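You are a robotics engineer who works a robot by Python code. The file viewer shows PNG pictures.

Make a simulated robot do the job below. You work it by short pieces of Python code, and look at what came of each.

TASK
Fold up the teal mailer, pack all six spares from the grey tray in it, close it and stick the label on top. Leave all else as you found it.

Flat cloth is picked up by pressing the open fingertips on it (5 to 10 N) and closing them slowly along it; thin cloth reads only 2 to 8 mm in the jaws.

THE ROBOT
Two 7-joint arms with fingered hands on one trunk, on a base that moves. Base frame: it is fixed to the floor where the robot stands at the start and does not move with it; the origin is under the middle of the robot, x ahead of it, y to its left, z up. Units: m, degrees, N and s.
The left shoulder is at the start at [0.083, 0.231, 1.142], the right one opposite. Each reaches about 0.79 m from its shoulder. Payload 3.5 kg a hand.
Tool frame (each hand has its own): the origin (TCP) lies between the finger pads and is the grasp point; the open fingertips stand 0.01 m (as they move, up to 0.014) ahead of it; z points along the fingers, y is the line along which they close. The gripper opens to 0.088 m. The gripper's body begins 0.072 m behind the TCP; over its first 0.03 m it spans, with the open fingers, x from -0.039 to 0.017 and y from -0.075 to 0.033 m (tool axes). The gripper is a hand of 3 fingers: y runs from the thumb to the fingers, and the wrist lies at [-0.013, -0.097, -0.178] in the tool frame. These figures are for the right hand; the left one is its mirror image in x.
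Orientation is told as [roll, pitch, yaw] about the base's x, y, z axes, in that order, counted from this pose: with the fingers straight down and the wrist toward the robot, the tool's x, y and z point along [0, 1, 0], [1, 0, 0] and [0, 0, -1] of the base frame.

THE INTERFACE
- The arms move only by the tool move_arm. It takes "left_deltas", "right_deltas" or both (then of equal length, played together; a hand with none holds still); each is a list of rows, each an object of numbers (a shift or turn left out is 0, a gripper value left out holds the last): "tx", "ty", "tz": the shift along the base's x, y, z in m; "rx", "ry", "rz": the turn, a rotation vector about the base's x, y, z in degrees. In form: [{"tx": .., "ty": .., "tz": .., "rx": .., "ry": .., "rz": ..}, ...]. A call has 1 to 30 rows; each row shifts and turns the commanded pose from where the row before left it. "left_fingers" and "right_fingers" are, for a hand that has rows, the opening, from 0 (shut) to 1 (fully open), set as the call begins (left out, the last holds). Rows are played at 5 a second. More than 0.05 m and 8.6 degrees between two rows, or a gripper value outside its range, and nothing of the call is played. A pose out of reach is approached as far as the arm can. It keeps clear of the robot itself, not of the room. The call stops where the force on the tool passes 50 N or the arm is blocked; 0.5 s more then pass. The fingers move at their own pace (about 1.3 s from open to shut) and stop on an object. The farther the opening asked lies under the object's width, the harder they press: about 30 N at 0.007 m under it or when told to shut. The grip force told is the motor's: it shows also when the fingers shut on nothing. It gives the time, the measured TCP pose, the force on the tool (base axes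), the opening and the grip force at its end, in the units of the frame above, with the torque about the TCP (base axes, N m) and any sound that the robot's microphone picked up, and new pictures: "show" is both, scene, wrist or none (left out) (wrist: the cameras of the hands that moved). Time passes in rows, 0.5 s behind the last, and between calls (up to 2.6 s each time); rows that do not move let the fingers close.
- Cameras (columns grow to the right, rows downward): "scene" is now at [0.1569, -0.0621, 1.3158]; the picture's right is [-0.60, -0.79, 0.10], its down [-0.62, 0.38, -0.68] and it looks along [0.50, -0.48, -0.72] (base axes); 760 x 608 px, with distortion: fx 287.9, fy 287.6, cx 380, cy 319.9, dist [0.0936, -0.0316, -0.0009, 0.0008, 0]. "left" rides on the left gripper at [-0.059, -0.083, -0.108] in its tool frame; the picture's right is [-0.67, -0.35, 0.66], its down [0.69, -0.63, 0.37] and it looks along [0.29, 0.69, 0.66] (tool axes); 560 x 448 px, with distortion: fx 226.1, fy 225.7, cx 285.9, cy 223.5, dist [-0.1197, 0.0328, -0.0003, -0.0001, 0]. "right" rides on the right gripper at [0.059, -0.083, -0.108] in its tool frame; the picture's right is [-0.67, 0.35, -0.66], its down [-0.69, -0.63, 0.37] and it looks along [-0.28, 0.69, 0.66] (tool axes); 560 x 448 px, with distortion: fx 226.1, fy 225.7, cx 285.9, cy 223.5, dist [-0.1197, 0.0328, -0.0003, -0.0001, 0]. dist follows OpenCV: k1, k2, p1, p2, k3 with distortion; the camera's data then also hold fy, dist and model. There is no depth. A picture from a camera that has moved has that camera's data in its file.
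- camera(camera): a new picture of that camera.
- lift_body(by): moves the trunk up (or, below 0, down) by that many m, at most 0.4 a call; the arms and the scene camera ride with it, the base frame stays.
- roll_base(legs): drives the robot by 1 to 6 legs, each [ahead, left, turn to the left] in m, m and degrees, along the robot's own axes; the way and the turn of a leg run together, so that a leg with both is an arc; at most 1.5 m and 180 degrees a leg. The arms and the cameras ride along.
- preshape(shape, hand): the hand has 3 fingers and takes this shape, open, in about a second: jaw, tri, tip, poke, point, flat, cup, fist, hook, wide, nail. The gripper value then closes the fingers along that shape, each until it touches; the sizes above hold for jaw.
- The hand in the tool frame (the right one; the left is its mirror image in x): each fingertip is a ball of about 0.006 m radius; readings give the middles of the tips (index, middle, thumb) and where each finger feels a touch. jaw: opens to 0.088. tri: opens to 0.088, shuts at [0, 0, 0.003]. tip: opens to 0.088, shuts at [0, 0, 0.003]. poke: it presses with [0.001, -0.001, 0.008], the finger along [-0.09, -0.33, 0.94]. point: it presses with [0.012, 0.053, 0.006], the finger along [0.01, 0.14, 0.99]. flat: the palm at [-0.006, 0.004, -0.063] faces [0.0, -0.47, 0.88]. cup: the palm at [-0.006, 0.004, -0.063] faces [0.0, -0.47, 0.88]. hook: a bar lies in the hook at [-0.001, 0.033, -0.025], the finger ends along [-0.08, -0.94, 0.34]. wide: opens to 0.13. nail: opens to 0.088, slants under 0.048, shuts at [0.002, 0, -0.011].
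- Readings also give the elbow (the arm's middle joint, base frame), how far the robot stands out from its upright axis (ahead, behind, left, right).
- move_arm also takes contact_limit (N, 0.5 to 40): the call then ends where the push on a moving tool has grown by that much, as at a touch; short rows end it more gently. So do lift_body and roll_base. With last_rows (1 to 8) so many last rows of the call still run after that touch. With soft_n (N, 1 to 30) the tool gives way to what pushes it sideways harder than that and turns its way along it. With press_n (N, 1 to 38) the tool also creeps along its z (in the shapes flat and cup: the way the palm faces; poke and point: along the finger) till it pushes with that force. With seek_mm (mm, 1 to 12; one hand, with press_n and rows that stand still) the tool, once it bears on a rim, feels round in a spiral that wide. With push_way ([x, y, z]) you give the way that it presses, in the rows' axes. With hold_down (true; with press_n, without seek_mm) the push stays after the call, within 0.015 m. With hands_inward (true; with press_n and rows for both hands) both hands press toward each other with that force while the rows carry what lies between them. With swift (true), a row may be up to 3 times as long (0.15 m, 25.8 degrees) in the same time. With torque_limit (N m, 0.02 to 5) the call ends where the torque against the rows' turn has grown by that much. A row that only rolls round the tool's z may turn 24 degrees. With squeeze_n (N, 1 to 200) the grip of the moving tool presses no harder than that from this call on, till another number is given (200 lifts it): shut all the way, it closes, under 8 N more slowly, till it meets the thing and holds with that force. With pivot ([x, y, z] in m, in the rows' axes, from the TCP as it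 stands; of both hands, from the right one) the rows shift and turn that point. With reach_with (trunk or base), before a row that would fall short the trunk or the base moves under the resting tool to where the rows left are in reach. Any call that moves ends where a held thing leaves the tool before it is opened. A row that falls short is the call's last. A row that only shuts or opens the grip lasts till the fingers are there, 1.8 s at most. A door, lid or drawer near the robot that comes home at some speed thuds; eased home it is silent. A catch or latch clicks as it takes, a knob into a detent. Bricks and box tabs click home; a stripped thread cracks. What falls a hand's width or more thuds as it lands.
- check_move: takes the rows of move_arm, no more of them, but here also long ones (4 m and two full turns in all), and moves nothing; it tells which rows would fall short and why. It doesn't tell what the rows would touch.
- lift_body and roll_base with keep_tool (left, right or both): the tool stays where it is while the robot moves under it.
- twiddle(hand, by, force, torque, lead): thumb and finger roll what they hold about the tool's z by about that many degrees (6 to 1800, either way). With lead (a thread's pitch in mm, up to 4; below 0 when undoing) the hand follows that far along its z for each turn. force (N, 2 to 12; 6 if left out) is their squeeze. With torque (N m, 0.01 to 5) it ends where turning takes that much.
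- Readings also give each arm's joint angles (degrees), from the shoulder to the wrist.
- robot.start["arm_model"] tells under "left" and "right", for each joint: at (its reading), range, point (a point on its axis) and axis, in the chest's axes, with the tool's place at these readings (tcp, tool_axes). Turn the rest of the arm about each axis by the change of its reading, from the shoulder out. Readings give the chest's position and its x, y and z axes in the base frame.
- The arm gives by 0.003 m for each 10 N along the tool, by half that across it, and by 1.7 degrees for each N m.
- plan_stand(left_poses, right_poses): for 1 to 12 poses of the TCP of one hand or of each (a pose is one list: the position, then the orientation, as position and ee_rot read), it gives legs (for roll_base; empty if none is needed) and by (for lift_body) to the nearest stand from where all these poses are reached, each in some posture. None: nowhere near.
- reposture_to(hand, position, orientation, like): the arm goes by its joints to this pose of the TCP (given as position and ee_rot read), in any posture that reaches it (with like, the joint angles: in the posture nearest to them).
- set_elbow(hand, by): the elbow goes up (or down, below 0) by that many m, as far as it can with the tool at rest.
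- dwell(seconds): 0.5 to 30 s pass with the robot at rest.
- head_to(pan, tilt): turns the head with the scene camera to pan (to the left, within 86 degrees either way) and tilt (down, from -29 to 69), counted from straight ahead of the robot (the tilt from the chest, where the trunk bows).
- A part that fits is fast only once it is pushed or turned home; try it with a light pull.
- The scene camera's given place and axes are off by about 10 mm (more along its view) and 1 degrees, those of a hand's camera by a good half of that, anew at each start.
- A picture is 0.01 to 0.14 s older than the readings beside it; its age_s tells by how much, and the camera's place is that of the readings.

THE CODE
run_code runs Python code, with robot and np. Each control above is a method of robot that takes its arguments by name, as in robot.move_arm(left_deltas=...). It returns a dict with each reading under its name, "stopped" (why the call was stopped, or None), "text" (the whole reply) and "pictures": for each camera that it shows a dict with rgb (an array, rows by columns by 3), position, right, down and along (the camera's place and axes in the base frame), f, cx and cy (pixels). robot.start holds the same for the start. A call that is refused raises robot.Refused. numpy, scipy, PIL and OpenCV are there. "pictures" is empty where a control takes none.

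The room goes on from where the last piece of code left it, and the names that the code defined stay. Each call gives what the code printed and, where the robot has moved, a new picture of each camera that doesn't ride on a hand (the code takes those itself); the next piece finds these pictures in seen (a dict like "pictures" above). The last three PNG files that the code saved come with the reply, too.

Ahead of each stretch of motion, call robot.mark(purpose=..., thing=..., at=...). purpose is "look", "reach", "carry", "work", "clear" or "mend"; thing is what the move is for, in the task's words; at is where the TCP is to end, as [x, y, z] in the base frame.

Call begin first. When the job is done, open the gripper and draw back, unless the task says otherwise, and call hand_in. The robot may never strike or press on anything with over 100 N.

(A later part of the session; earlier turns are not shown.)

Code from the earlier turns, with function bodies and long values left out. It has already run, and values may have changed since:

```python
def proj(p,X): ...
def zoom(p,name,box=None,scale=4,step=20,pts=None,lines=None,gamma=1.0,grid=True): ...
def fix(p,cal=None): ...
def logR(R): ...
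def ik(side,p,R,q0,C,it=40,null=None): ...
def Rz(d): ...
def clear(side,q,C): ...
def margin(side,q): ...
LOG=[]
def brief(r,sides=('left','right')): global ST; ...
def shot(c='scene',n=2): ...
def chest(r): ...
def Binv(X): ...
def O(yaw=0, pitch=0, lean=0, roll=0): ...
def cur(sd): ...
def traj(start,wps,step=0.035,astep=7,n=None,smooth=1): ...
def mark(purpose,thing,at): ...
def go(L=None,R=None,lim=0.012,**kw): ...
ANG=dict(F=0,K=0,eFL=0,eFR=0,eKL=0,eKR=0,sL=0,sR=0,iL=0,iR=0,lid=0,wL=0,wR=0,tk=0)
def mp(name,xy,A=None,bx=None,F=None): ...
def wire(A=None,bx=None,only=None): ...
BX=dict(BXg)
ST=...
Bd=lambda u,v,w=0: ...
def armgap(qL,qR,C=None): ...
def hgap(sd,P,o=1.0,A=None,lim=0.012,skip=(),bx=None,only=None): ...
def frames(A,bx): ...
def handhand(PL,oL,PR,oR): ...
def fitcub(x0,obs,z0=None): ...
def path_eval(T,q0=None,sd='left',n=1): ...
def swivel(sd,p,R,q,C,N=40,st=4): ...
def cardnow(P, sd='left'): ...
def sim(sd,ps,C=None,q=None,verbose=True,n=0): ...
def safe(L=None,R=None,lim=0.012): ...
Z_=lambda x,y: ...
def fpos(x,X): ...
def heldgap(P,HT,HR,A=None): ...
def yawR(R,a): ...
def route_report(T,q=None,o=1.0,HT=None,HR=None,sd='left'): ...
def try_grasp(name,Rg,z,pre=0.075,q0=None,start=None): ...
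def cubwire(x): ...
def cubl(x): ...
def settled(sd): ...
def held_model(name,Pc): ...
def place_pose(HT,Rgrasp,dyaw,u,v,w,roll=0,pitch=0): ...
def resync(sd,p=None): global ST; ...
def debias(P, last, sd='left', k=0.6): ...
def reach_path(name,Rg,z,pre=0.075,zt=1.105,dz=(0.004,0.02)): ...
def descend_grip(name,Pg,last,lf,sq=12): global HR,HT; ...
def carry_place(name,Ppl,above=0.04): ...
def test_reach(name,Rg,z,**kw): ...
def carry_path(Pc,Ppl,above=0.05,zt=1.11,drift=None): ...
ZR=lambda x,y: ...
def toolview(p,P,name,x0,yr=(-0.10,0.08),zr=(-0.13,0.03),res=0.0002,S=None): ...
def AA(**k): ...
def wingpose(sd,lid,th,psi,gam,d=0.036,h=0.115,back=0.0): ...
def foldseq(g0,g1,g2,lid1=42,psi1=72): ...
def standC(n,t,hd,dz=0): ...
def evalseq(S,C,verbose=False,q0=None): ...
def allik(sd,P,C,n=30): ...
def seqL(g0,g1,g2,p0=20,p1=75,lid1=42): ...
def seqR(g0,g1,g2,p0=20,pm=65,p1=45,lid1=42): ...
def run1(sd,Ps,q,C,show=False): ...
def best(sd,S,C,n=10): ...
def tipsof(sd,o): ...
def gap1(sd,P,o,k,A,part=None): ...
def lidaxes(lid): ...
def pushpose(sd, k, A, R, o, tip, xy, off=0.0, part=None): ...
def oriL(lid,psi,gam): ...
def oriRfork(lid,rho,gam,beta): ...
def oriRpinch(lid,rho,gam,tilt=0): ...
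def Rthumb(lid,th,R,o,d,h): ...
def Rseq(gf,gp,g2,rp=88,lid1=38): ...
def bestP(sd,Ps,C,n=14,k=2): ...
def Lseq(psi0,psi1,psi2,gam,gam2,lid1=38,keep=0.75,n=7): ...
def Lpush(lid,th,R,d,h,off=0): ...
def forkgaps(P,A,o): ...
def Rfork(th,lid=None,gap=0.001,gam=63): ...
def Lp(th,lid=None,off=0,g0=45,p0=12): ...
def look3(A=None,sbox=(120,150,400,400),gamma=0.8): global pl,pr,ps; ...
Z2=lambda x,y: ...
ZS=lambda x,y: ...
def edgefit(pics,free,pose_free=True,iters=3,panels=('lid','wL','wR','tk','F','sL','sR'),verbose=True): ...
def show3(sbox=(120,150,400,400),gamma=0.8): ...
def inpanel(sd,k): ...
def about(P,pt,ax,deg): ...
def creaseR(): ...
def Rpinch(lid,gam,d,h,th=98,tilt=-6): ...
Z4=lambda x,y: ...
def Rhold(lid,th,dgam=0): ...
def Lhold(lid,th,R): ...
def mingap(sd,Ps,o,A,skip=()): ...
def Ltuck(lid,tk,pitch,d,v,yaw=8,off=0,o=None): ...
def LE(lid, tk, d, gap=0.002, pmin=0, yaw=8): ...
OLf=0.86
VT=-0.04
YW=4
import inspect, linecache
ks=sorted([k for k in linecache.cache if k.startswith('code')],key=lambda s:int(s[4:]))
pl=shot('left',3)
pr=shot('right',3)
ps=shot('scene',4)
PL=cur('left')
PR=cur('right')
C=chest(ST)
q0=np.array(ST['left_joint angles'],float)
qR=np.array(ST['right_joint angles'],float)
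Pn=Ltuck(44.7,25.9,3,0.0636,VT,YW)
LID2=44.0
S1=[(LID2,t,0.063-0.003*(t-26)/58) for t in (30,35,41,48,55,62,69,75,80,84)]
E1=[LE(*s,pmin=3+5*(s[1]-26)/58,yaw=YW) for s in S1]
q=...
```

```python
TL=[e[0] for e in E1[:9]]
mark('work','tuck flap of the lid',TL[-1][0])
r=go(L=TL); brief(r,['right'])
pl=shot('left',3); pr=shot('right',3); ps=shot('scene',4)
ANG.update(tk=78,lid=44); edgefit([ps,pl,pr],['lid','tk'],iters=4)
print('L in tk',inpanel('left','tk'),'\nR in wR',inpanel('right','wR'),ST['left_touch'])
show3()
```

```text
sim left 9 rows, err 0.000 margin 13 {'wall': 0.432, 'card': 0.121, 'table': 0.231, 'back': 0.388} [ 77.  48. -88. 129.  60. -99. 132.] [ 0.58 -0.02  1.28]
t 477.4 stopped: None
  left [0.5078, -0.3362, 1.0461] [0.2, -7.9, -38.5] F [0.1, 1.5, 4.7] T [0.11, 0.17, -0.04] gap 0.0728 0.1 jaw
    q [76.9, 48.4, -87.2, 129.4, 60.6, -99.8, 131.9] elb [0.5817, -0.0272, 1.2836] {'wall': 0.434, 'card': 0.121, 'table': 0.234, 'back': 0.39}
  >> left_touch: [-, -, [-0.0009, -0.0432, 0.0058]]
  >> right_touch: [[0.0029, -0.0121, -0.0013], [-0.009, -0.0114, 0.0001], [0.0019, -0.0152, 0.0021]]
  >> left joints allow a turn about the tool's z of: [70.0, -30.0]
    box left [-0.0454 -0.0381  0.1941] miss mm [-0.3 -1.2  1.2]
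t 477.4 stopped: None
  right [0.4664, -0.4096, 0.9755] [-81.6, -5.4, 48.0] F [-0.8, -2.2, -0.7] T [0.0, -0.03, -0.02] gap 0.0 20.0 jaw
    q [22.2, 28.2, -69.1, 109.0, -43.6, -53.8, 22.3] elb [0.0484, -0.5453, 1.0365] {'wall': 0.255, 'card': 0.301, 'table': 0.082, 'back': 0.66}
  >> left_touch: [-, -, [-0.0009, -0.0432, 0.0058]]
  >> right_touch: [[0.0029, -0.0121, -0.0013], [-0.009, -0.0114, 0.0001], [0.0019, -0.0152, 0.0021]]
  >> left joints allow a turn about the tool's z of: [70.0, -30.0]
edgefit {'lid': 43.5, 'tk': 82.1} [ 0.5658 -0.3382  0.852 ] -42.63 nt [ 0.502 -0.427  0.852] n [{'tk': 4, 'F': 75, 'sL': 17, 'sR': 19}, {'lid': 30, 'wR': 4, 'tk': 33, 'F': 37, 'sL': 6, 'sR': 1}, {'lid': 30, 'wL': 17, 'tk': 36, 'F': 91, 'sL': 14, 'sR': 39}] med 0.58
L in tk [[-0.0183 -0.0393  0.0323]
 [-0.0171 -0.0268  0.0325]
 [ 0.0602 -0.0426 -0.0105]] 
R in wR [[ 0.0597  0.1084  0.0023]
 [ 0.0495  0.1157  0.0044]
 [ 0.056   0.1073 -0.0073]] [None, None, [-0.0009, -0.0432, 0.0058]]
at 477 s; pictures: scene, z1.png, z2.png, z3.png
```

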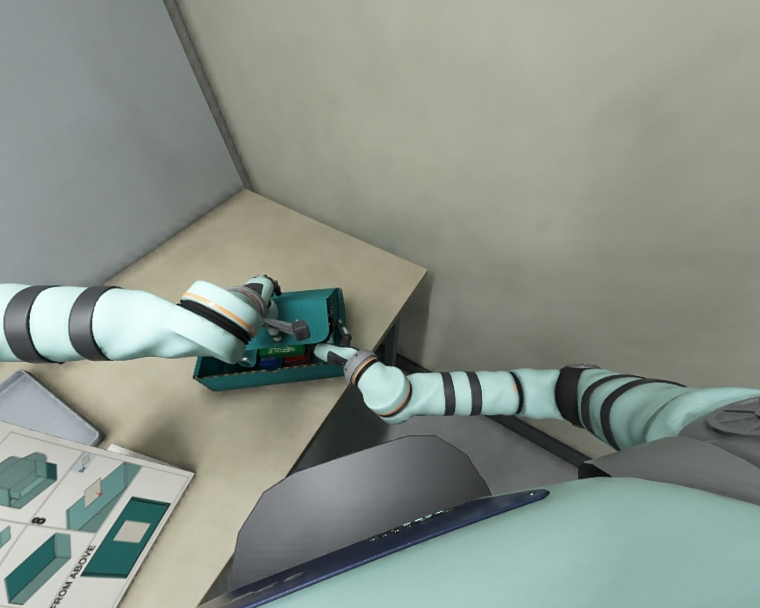

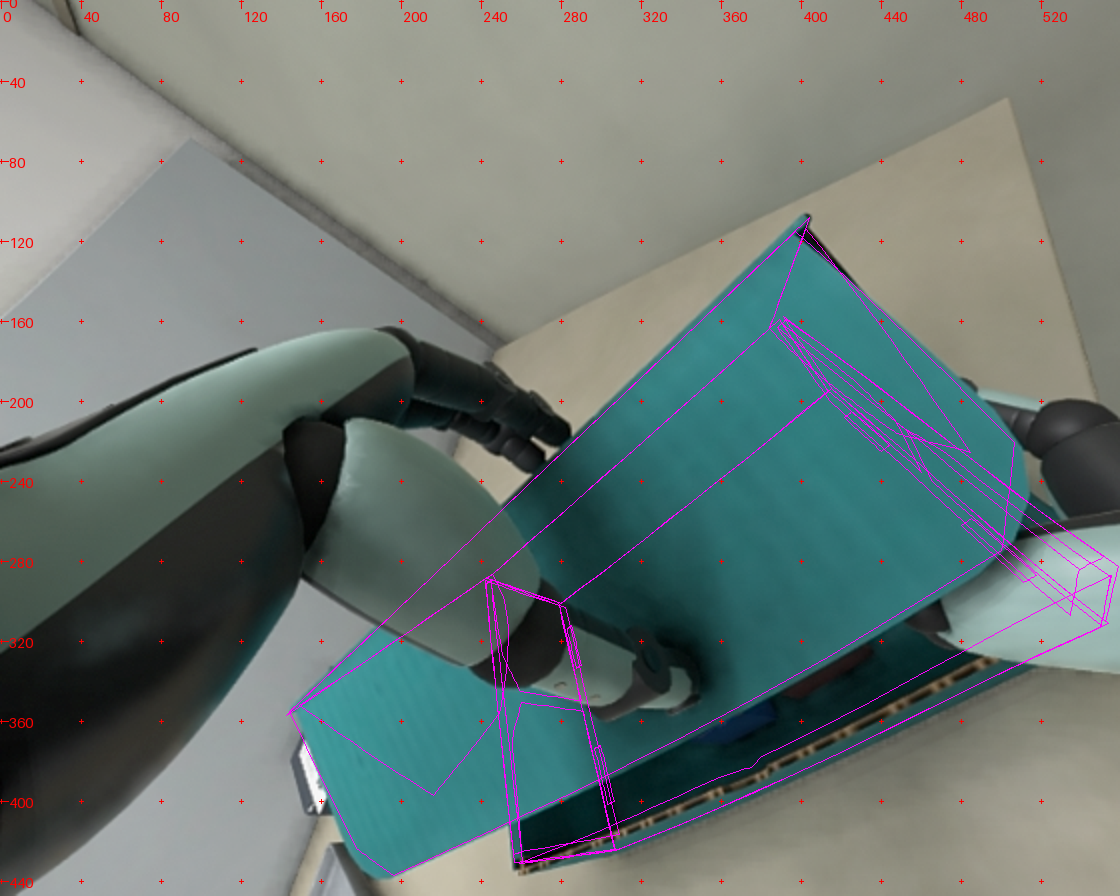

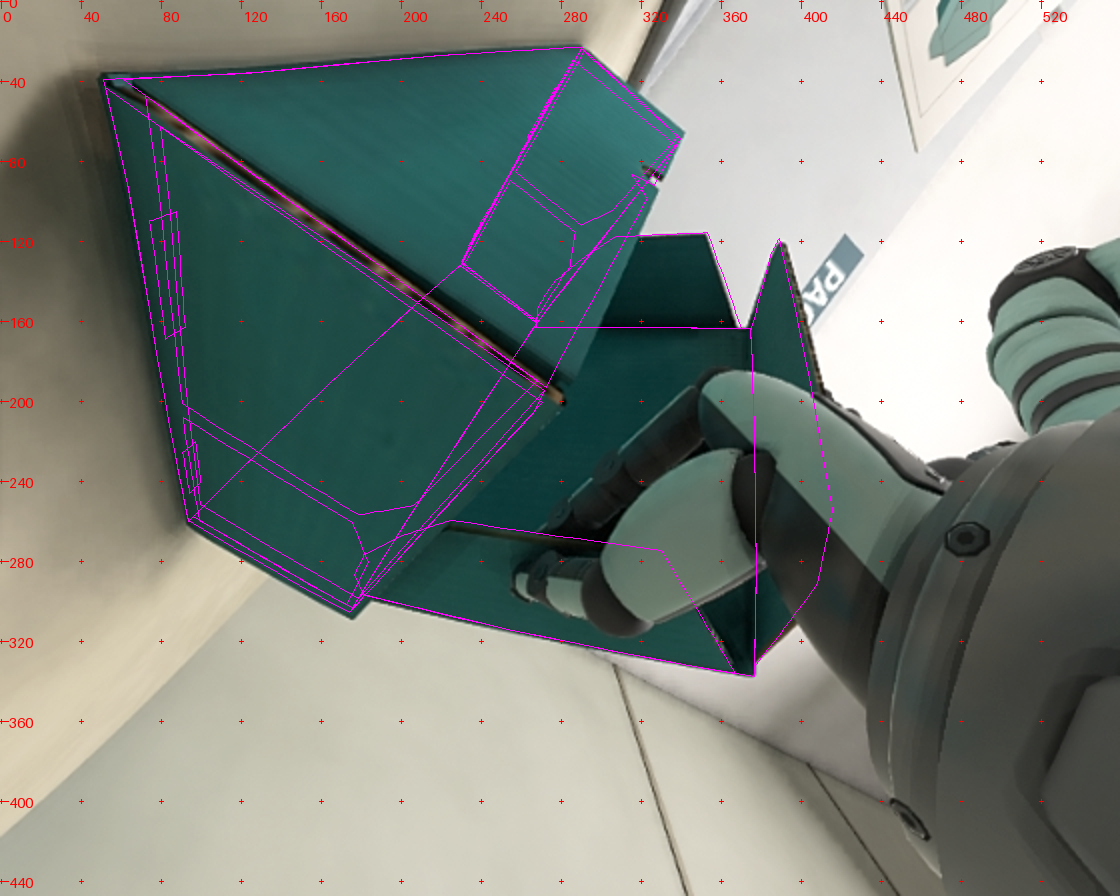

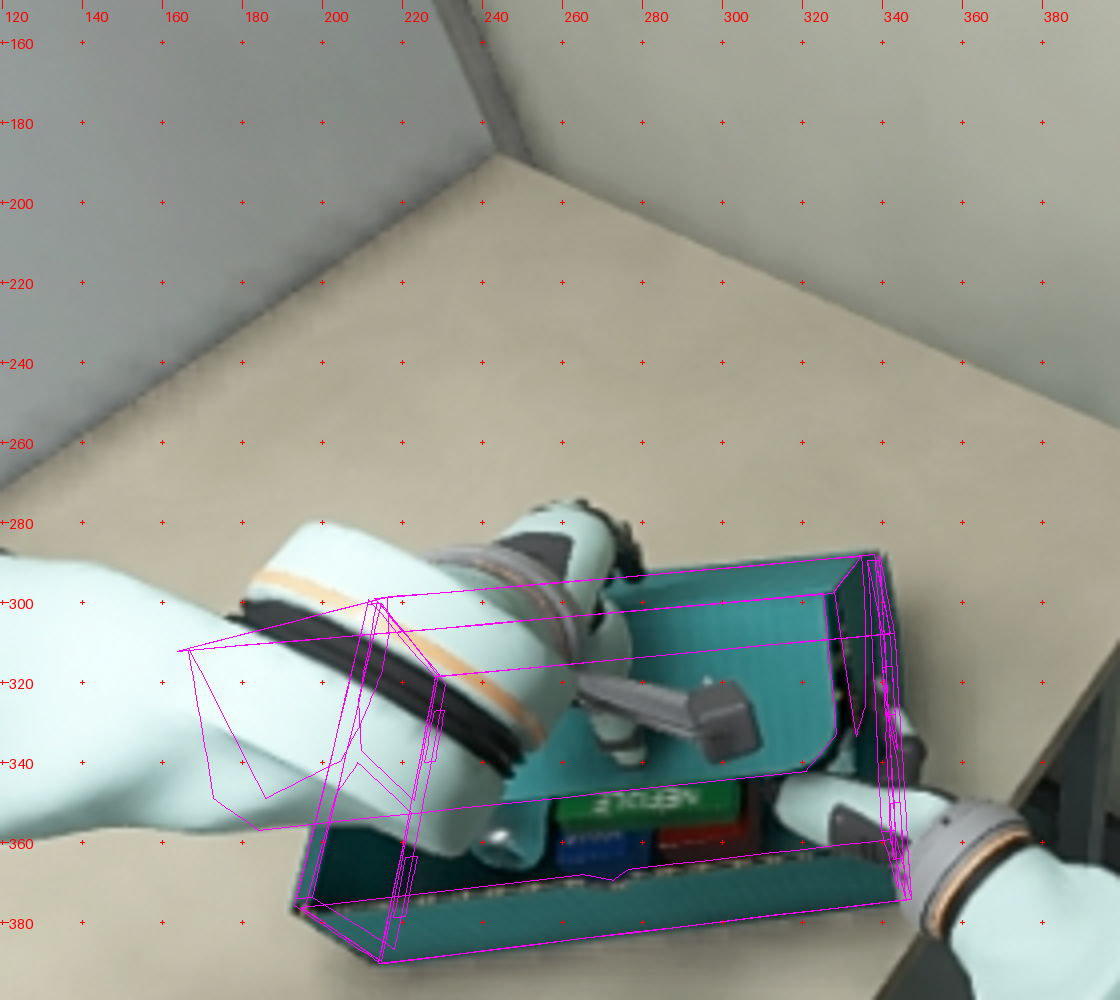

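```python
PL=cur('left'); PR=cur('right'); C=chest(ST); q0=np.array(ST['left_joint angles'],float); qR=np.array(ST['right_joint angles'],float)
print(Binv(PR[0]),(Rz(BX['psi']).T@PR[1]).round(2))
for o in (0.2,0.3,0.4):
  print(o,hgap('right',PR,o,lim=0.03))
  for w1,w2 in (((-0.06,0,-0.003),(-0.10,-0.10,0.01)),((-0.06,-0.004,0),(-0.09,-0.13,0.02)),((-0.07,-0.004,0),(-0.13,-0.09,0.02))):
    W=[(PR[0]+Bd(*w1),PR[1]),(PR[0]+Bd(*w2),PR[1])]
    T=traj(PR,W,step=0.004)
    print('  ',w1,w2,run1('right',T,qR,C),mingap('right',T,o,ANG),min(handhand(PL,OLf,P,o)[0] for P in T))
```

```text
[-0.0248 -0.1198  0.1235] [[-0.15 -0.01  0.99]
 [ 0.09  1.    0.02]
 [-0.98  0.09 -0.15]]
0.2 {'tk': (10.0, 'knuck'), 'wR': (-5.0, 'thumb0')}
   (-0.06, 0, -0.003) (-0.1, -0.1, 0.01) (0.0, 15, 0.083, 1, array([  6.9412,  46.5777, -74.3802, 129.2733, -57.4539, -58.5964,  28.8278])) {'tk': (10.3, 'knuck'), 'wR': (-4.9, 'thumb0'), 'tR': (28.6, 'thumb15'), 'F': (29.2, 'index20'), 'sR': (29.8, 'thumb20'), 'iR': (29.9, 'thumb0')} 47.7
   (-0.06, -0.004, 0) (-0.09, -0.13, 0.02) (0.0, 12, 0.083, 1, array([  6.2099,  53.3557, -71.8938, 132.4003, -58.3968, -56.5999,  32.4338])) {'tk': (10.1, 'knuck'), 'wR': (-4.6, 'thumb0')} 47.7
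   (-0.07, -0.004, 0) (-0.13, -0.09, 0.02) (0.0, 12, 0.083, 1, array([  4.7625,  44.3547, -77.6883, 132.1144, -57.9515, -62.1029,  24.9654])) {'tk': (10.1, 'knuck'), 'wR': (-4.7, 'thumb0')} 47.7
0.3 {'tk': (10.0, 'knuck'), 'wR': (-0.6, 'thumb0')}
   (-0.06, 0, -0.003) (-0.1, -0.1, 0.01) (0.0, 15, 0.083, 1, array([  6.9412,  46.5777, -74.3802, 129.2733, -57.4539, -58.5964,  28.8278])) {'tk': (10.3, 'knuck'), 'wR': (-0.6, 'thumb0'), 'tR': (28.3, 'thumb10'), 'sR': (29.5, 'thumb10'), 'iR': (29.8, 'thumb0'), 'F': (29.5, 'index25')} 47.7
   (-0.06, -0.004, 0) (-0.09, -0.13, 0.02) (0.0, 12, 0.083, 1, array([  6.2099,  53.3557, -71.8938, 132.4003, -58.3968, -56.5999,  32.4338])) {'tk': (10.1, 'knuck'), 'wR': (-0.3, 'thumb0')} 47.7
   (-0.07, -0.004, 0) (-0.13, -0.09, 0.02) (0.0, 12, 0.083, 1, array([  4.7625,  44.3547, -77.6883, 132.1144, -57.9515, -62.1029,  24.9654])) {'tk': (10.1, 'knuck'), 'wR': (-0.3, 'thumb0')} 47.7
0.4 {'tk': (10.0, 'knuck'), 'wR': (3.7, 'thumb0')}
   (-0.06, 0, -0.003) (-0.1, -0.1, 0.01) (0.0, 15, 0.083, 1, array([  6.9412,  46.5777, -74.3802, 129.2733, -57.4539, -58.5964,  28.8278])) {'tk': (10.3, 'knuck'), 'wR': (3.8, 'thumb0'), 'tR': (27.9, 'thumb0'), 'sR': (29.1, 'thumb0'), 'F': (29.7, 'index25')} 47.7
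   (-0.06, -0.004, 0) (-0.09, -0.13, 0.02) (0.0, 12, 0.083, 1, array([  6.2099,  53.3557, -71.8938, 132.4003, -58.3968, -56.5999,  32.4338])) {'tk': (10.1, 'knuck'), 'wR': (4.1, 'thumb0')} 47.7
   (-0.07, -0.004, 0) (-0.13, -0.09, 0.02) (0.0, 12, 0.083, 1, array([  4.7625,  44.3547, -77.6883, 132.1144, -57.9515, -62.1029,  24.9654])) {'tk': (10.1, 'knuck'), 'wR': (4.0, 'thumb0')} 47.7
at 477 s; pictures: none, as the robot has not moved
```

```python
T0=[(PR[0]+Bd(0,-0.002,0),PR[1]),(PR[0]+Bd(-0.001,-0.005,0),PR[1]),(PR[0]+Bd(-0.008,-0.006,-0.001),PR[1]),(PR[0]+Bd(-0.024,-0.006,-0.002),PR[1])]
W=[(PR[0]+Bd(-0.07,-0.008,-0.002),PR[1]),(PR[0]+Bd(-0.088,-0.16,0.002),PR[1])]
TR=T0+traj(T0[-1],W,step=0.024)
print(len(TR),run1('right',TR,qR,C),mingap('right',T0[1:]+traj(T0[-1],W,step=0.004),0.4,ANG))
mark('clear','right wing of the lid',TR[-1][0])
r=go(R=TR,rf=0.4); brief(r,['left'])
pl=shot('left',3); pr=shot('right',3); ps=shot('scene',4)
edgefit([ps,pl,pr],['lid','tk'],iters=4)
print('L in tk',inpanel('left','tk'),'\nL in lid',inpanel('left','lid'),ST['left_touch'])
show3()
```

```text
13 (0.0, 15, 0.082, 5, array([  4.4296,  58.1096, -71.5959, 129.4903, -66.25  , -55.361 ,  42.6095])) {'tk': (10.0, 'knuck'), 'wR': (8.8, 'thumb0'), 'tR': (28.7, 'thumb0'), 'sR': (29.7, 'thumb0'), 'F': (29.7, 'index20')}
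sim right 13 rows, err 0.000 margin 15 {'wall': 0.228, 'card': 0.292, 'table': 0.082, 'back': 0.661} [  4.  58. -72. 129. -66. -55.  43.] [-0.11 -0.6   1.11]
t 481.2 stopped: None
  right [0.2937, -0.4666, 0.9783] [-81.4, -5.4, 48.2] F [0.8, 0.0, 0.0] T [0.0, -0.01, 0.01] gap 0.0359 0.0 jaw
    q [5.0, 57.6, -72.0, 129.5, -65.4, -55.6, 41.8] elb [-0.1054, -0.5994, 1.1124] {'wall': 0.229, 'card': 0.423, 'table': 0.187, 'back': 0.841}
  >> left_touch: [-, -, [-0.0001, -0.0425, 0.0069]]
  >> right joints allow a turn about the tool's z of: [90.0, -250.0]
    box right [-0.1132 -0.2788  0.1263] miss mm [0.4 1.1 0.8]
t 481.2 stopped: None
  left [0.5067, -0.3365, 1.0468] [0.1, -8.1, -38.5] F [-2.2, 0.7, 2.1] T [0.02, 0.13, 0.03] gap 0.0738 0.1 jaw
    q [76.6, 48.3, -87.5, 129.1, 60.0, -99.6, 131.9] elb [0.5808, -0.0228, 1.2812] {'wall': 0.436, 'card': 0.122, 'table': 0.233, 'back': 0.395}
  >> left_touch: [-, -, [-0.0001, -0.0425, 0.0069]]
  >> right joints allow a turn about the tool's z of: [90.0, -250.0]
edgefit {'lid': 44.0, 'tk': 83.9} [ 0.5642 -0.3382  0.852 ] -42.9 nt [ 0.501 -0.427  0.852] n [{'tk': 2, 'F': 74, 'sL': 15, 'sR': 40}, {'lid': 31, 'wR': 4, 'tk': 32, 'F': 51, 'sL': 6, 'sR': 5}, {'lid': 46, 'wL': 20, 'F': 83, 'sL': 26, 'sR': 46}] med 0.52
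L in tk [[-0.0196 -0.0392  0.0326]
 [-0.0184 -0.0267  0.0328]
 [ 0.0568 -0.0414 -0.0118]] 
L in lid [[ 0.1465 -0.0392 -0.0161]
 [ 0.1465 -0.0267 -0.0149]
 [ 0.1988 -0.0414  0.0552]] [None, None, [-0.0001, -0.0425, 0.0069]]
at 481 s; pictures: scene, z1.png, z2.png, z3.png
```

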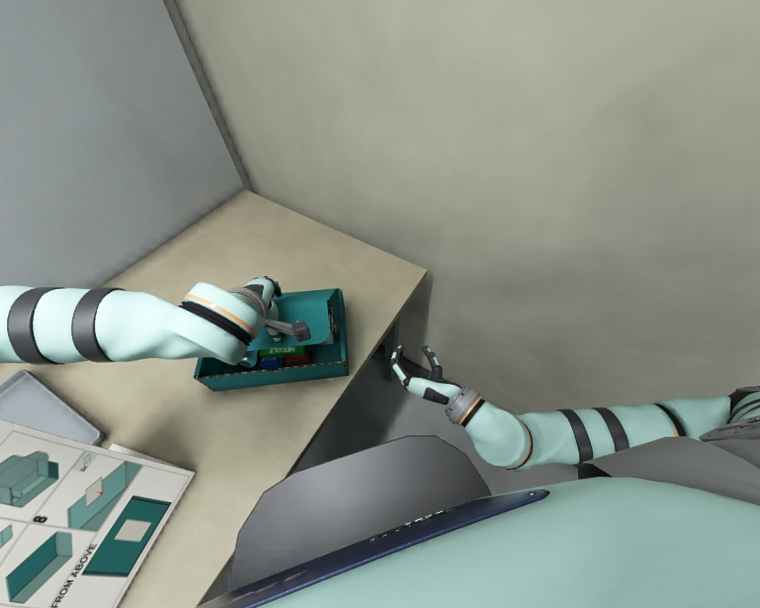

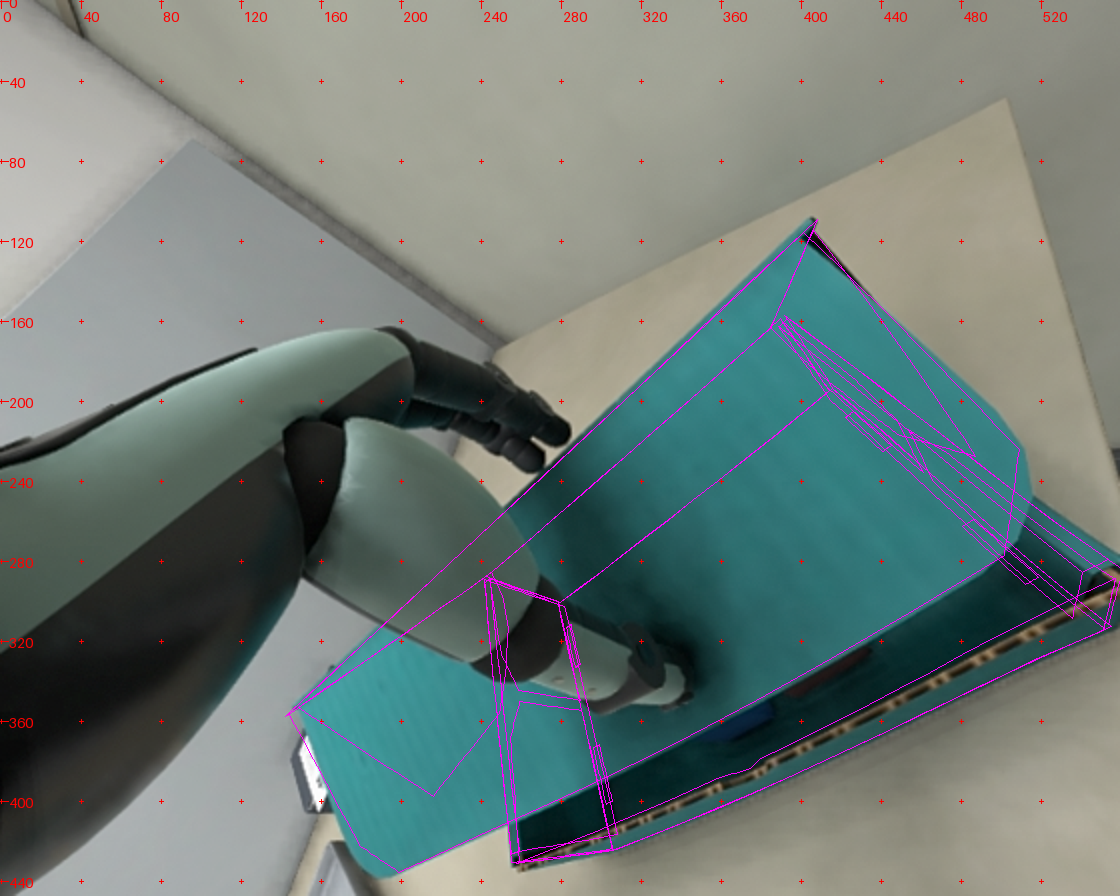

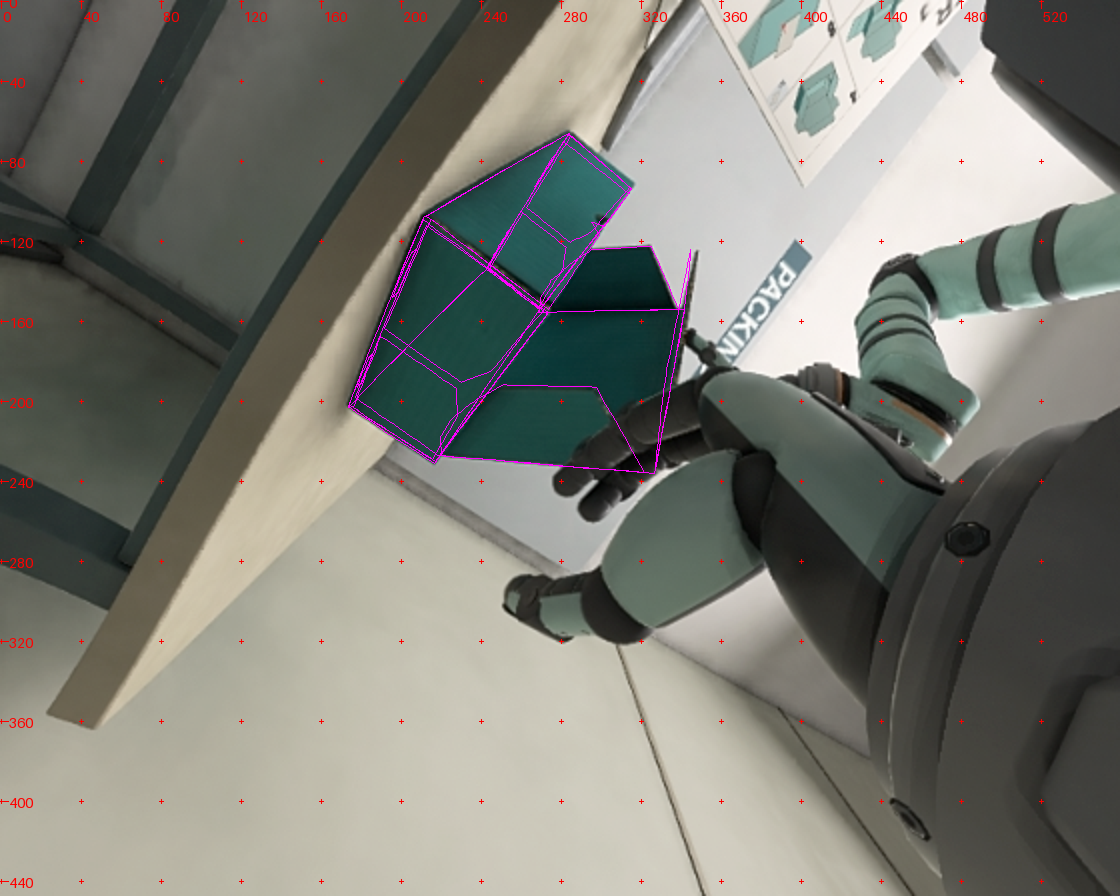

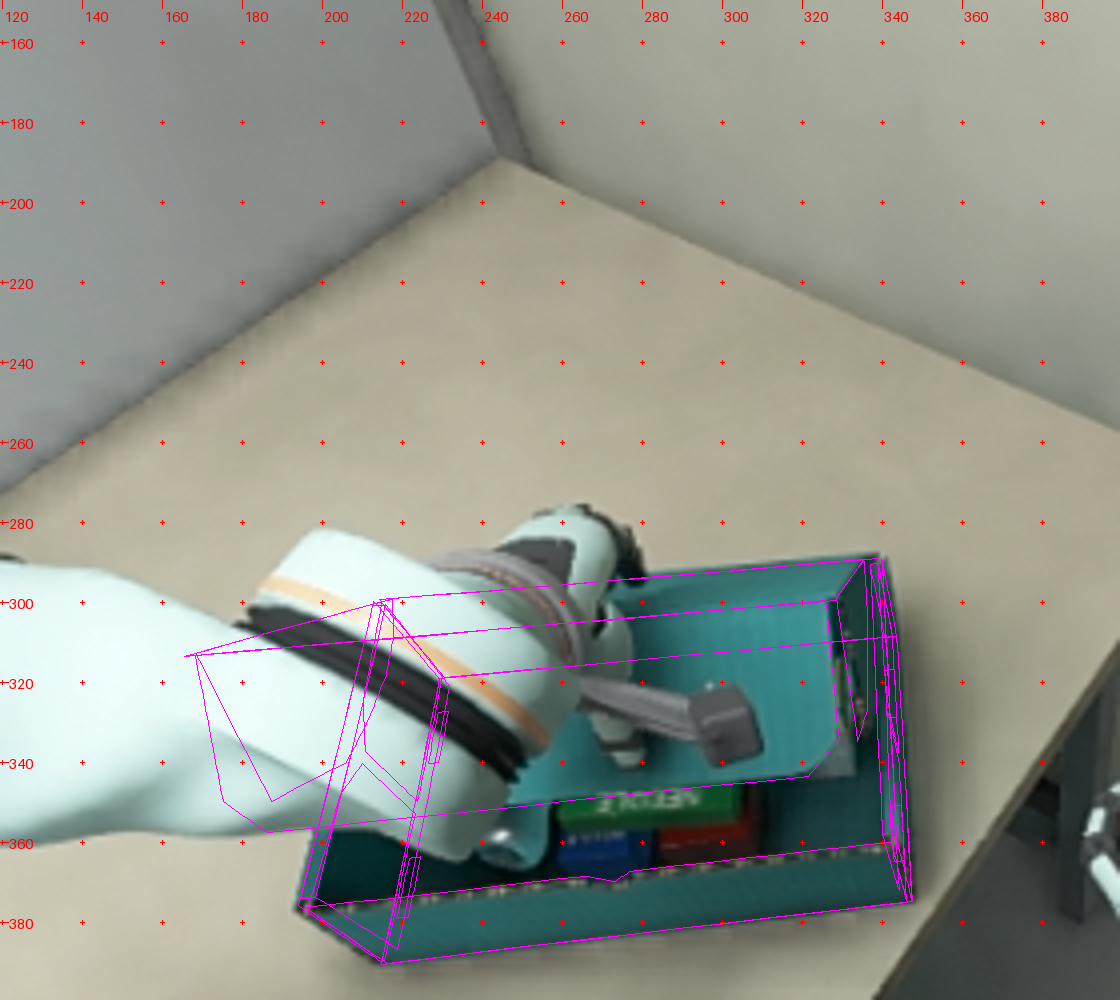

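```python
PL=cur('left'); C=chest(ST); q0=np.array(ST['left_joint angles'],float); qR=np.array(ST['right_joint angles'],float)
print(ST['left_fingertips'],Binv(PL[0]))
print(Binv(Ltuck(44,81,8,0.059,VT,YW)[0]))
zoom(pr,'/tmp/z1.png',box=(200,50,400,250),scale=5,step=20,gamma=0.7,lines=[proj(fix(pr),w) for w in wire()])
ANG['tk']=81
S2=[(44+23*s,81+32*s**0.85,0.059-0.003*s) for s in np.linspace(0,1,11)[1:]]
E2=[LE(*s,gap=0.0,yaw=YW) for s in S2]
q=q0
for s,(P,p) in zip(S2,E2):
    q,e=ik('left',*P,q,C); A=AA(lid=s[0],tk=s[1]); F=frames(A,BX)['lid']; t=tipsof('left',OLf)
    print(np.round(s[:2]),round(p),(Binv(P[0])*1000).round(0),q.round(0),round(margin('left',q)),round(clear('left',q,C)['card'],3),hgap('left',P,OLf,A=A,lim=0.012),'hf',((P[0]+P[1]@t['index']-F[:3,3])@F[:3,0]).round(3),'th',Binv(P[0]+P[1]@t['thumb']).round(3),'tip',Binv(mp('tk',(0.077,0,-0.0024),A=A)[0]).round(3))
```

```text
[[-0.0047, 0.0444, 0.0025], [0.0078, 0.0444, 0.0034], [-0.0002, -0.0439, 0.0024]] [-0.0433 -0.0379  0.1948]
[-0.0446 -0.037   0.1929]
[46. 86.] 7 [-46. -37. 181.] [ 75.  48. -88. 127.  58. -97. 130.] 17 0.115 {'lid': (0.0, 'middle0'), 'tk': (0.0, 'thumb0')} hf 0.138 th [-0.089 -0.04   0.174] tip [-0.098 -0.     0.157]
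[49. 89.] 10 [-47. -37. 173.] [ 73.  47. -89. 128.  54. -99. 132.] 16 0.105 {'lid': (-0.1, 'middle0'), 'tk': (0.0, 'thumb0')} hf 0.135 th [-0.09  -0.04   0.164] tip [-0.098 -0.     0.146]
[51. 93.] 12 [-48. -37. 165.] [  72.   46.  -91.  128.   49. -100.  134.] 16 0.095 {'lid': (-0.0, 'middle0'), 'tk': (0.0, 'thumb0')} hf 0.131 th [-0.09  -0.04   0.154] tip [-0.097  0.     0.135]
[53. 96.] 14 [-49. -37. 158.] [  70.   46.  -92.  128.   45. -102.  136.] 16 0.086 {'lid': (-0.0, 'middle0'), 'tk': (0.0, 'thumb0')} hf 0.128 th [-0.09  -0.04   0.145] tip [-0.095 -0.     0.125]
[56. 99.] 16 [-49. -37. 150.] [  68.   45.  -93.  128.   41. -103.  137.] 16 0.077 {'lid': (-0.0, 'middle0'), 'tk': (0.0, 'thumb0')} hf 0.125 th [-0.09  -0.04   0.136] tip [-0.093 -0.     0.116]
[ 58. 102.] 18 [-49. -37. 143.] [  67.   44.  -94.  127.   38. -103.  139.] 17 0.07 {'lid': (0.0, 'middle0'), 'tk': (0.0, 'thumb0')} hf 0.121 th [-0.089 -0.04   0.127] tip [-0.09  -0.     0.107]
[ 60. 105.] 20 [-48. -37. 136.] [  66.   44.  -95.  126.   35. -104.  140.] 18 0.063 {'lid': (-0.1, 'middle0'), 'tk': (0.0, 'thumb0')} hf 0.118 th [-0.088 -0.04   0.119] tip [-0.088 -0.     0.098]
[ 62. 107.] 22 [-47. -37. 129.] [  65.   43.  -96.  125.   32. -104.  141.] 19 0.057 {'lid': (-0.0, 'middle0'), 'tk': (0.0, 'thumb0')} hf 0.114 th [-0.087 -0.04   0.111] tip [-0.084  0.     0.09 ]
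[ 65. 110.] 23 [-46. -37. 122.] [  64.   42.  -97.  124.   29. -104.  141.] 20 0.052 {'lid': (-0.0, 'middle0'), 'tk': (0.0, 'thumb0')} hf 0.111 th [-0.085 -0.04   0.104] tip [-0.081  0.     0.082]
[ 67. 113.] 24 [-44. -37. 116.] [  63.   41.  -98.  123.   26. -104.  142.] 21 0.048 {'F': (11.0, 'thumb0'), 'lid': (-0.0, 'middle0'), 'tk': (0.0, 'thumb0')} hf 0.107 th [-0.083 -0.04   0.096] tip [-0.077 -0.     0.075]
at 481 s; pictures: z1.png
```

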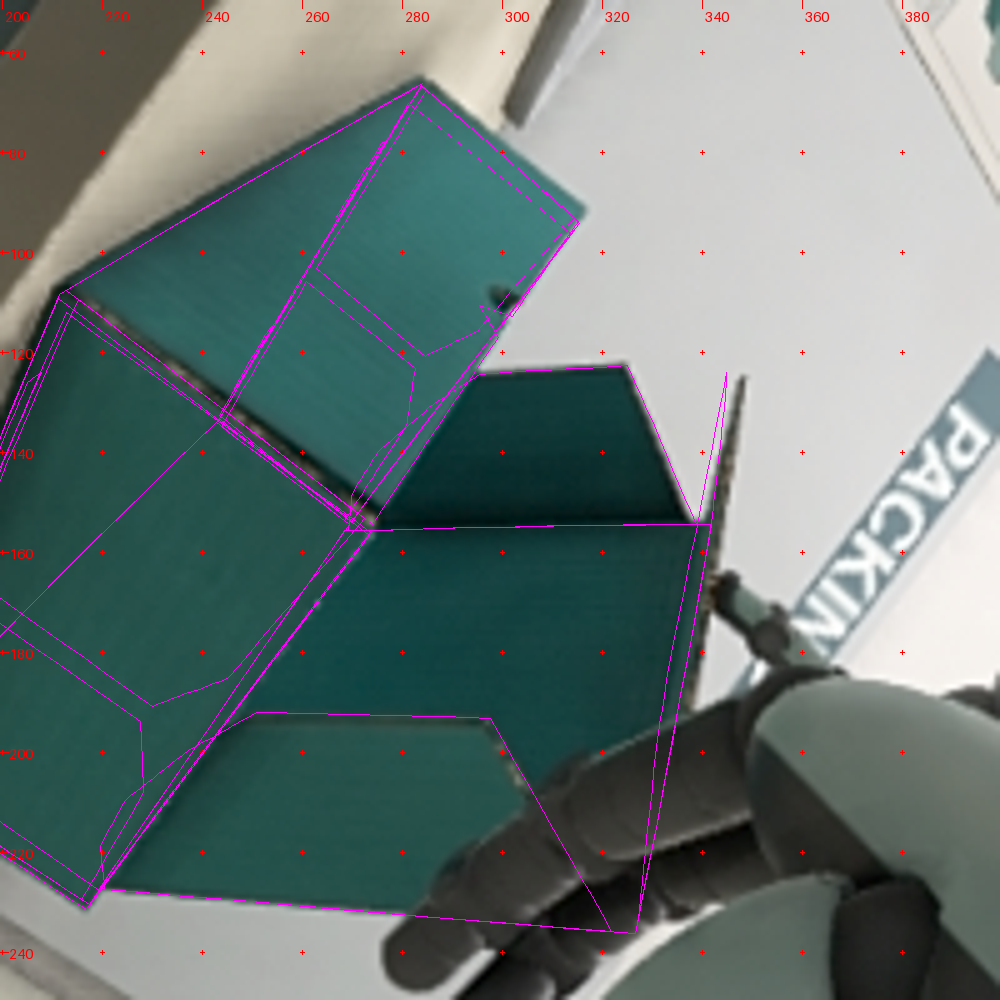

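```python
S2=[(44+19.5*s,81+30.5*s**0.9,0.059-0.003*s) for s in np.linspace(0,1,12)[1:]]
E2=[LE(*s,gap=0.003*(1-min(1,i/3)),pmin=8,yaw=YW) for i,s in enumerate(S2)]
for s,(P,p) in list(zip(S2,E2))[-3:]:
    A=AA(lid=s[0],tk=s[1]); print(np.round(s[:2]),round(p),(Binv(P[0])*1000).round(0),hgap('left',P,OLf,A=A,lim=0.02),'tip',Binv(mp('tk',(0.077,0,-0.0024),A=A)[0]).round(3))
TL=[e[0] for e in E2]
mark('work','lid and tuck flap of the mailer',TL[-1][0])
r=go(L=TL)
pl=shot('left',3); pr=shot('right',3); ps=shot('scene',4)
ANG.update(lid=63,tk=109); edgefit([ps,pl,pr],['lid','tk'],iters=4)
print('L in tk',inpanel('left','tk'),'\nL in lid',inpanel('left','lid'),ST['left_touch'],'tip',Binv(mp('tk',(0.077,0,-0.0024))[0]).round(4))
show3(); zoom(pr,'/tmp/z2.png',box=(160,50,400,250),scale=5,step=20,gamma=0.7,lines=[proj(fix(pr),w) for w in wire()])
```

```text
[ 60. 106.] 19 [-46. -37. 135.] {'lid': (-0.0, 'middle0'), 'tk': (0.0, 'thumb0')} tip [-0.085 -0.     0.098]
[ 62. 109.] 20 [-45. -37. 130.] {'lid': (-0.0, 'middle0'), 'tk': (0.0, 'thumb0')} tip [-0.082 -0.     0.092]
[ 64. 112.] 21 [-44. -37. 125.] {'lid': (0.0, 'middle0'), 'tk': (0.0, 'thumb0')} tip [-0.079 -0.     0.086]
sim left 11 rows, err 0.000 margin 15 {'wall': 0.437, 'card': 0.057, 'table': 0.153, 'back': 0.395} [  65.   43.  -96.  124.   31. -103.  140.] [ 0.56 -0.02  1.21]
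t 483.9 stopped: None
  left [0.506, -0.3355, 0.9762] [-0.2, -21.5, -38.7] F [-3.9, 1.5, 3.4] T [0.06, 0.08, 0.01] gap 0.0768 0.0 jaw
    q [64.1, 42.6, -96.5, 124.6, 30.7, -104.1, 140.8] elb [0.5646, -0.0178, 1.2071] {'wall': 0.451, 'card': 0.055, 'table': 0.153, 'back': 0.409}
  >> left_touch: [-, [0.0105, 0.041, 0.0072], [-0.0003, -0.0416, 0.0052]]
  >> left joints allow a turn about the tool's z of: [250.0, -80.0]
    box left [-0.0445 -0.0376  0.1242] miss mm [-1.   0.3 -0.8]
edgefit {'lid': 63.1, 'tk': 106.1} [ 0.5643 -0.3379  0.852 ] -42.45 nt [ 0.501 -0.426  0.852] n [{'lid': 31, 'wL': 8, 'tk': 16, 'F': 21, 'sL': 7, 'sR': 41}, {'lid': 30, 'wL': 3, 'wR': 8, 'tk': 16, 'F': 25, 'sL': 2, 'sR': 2}, {'lid': 52, 'wL': 8, 'tk': 13, 'F': 66, 'sL': 17, 'sR': 52}] med 0.75
L in tk [[ 0.0126 -0.0395  0.071 ]
 [ 0.015  -0.025   0.0698]
 [ 0.061  -0.0399 -0.0043]] 
L in lid [[ 0.1092 -0.0395 -0.0075]
 [ 0.1097 -0.025  -0.0049]
 [ 0.1683 -0.0399  0.0598]] [None, [0.0105, 0.041, 0.0072], [-0.0003, -0.0416, 0.0052]] tip [-0.0862 -0.      0.0883]
at 484 s; pictures: scene, z1.png, z3.png, z2.png
```

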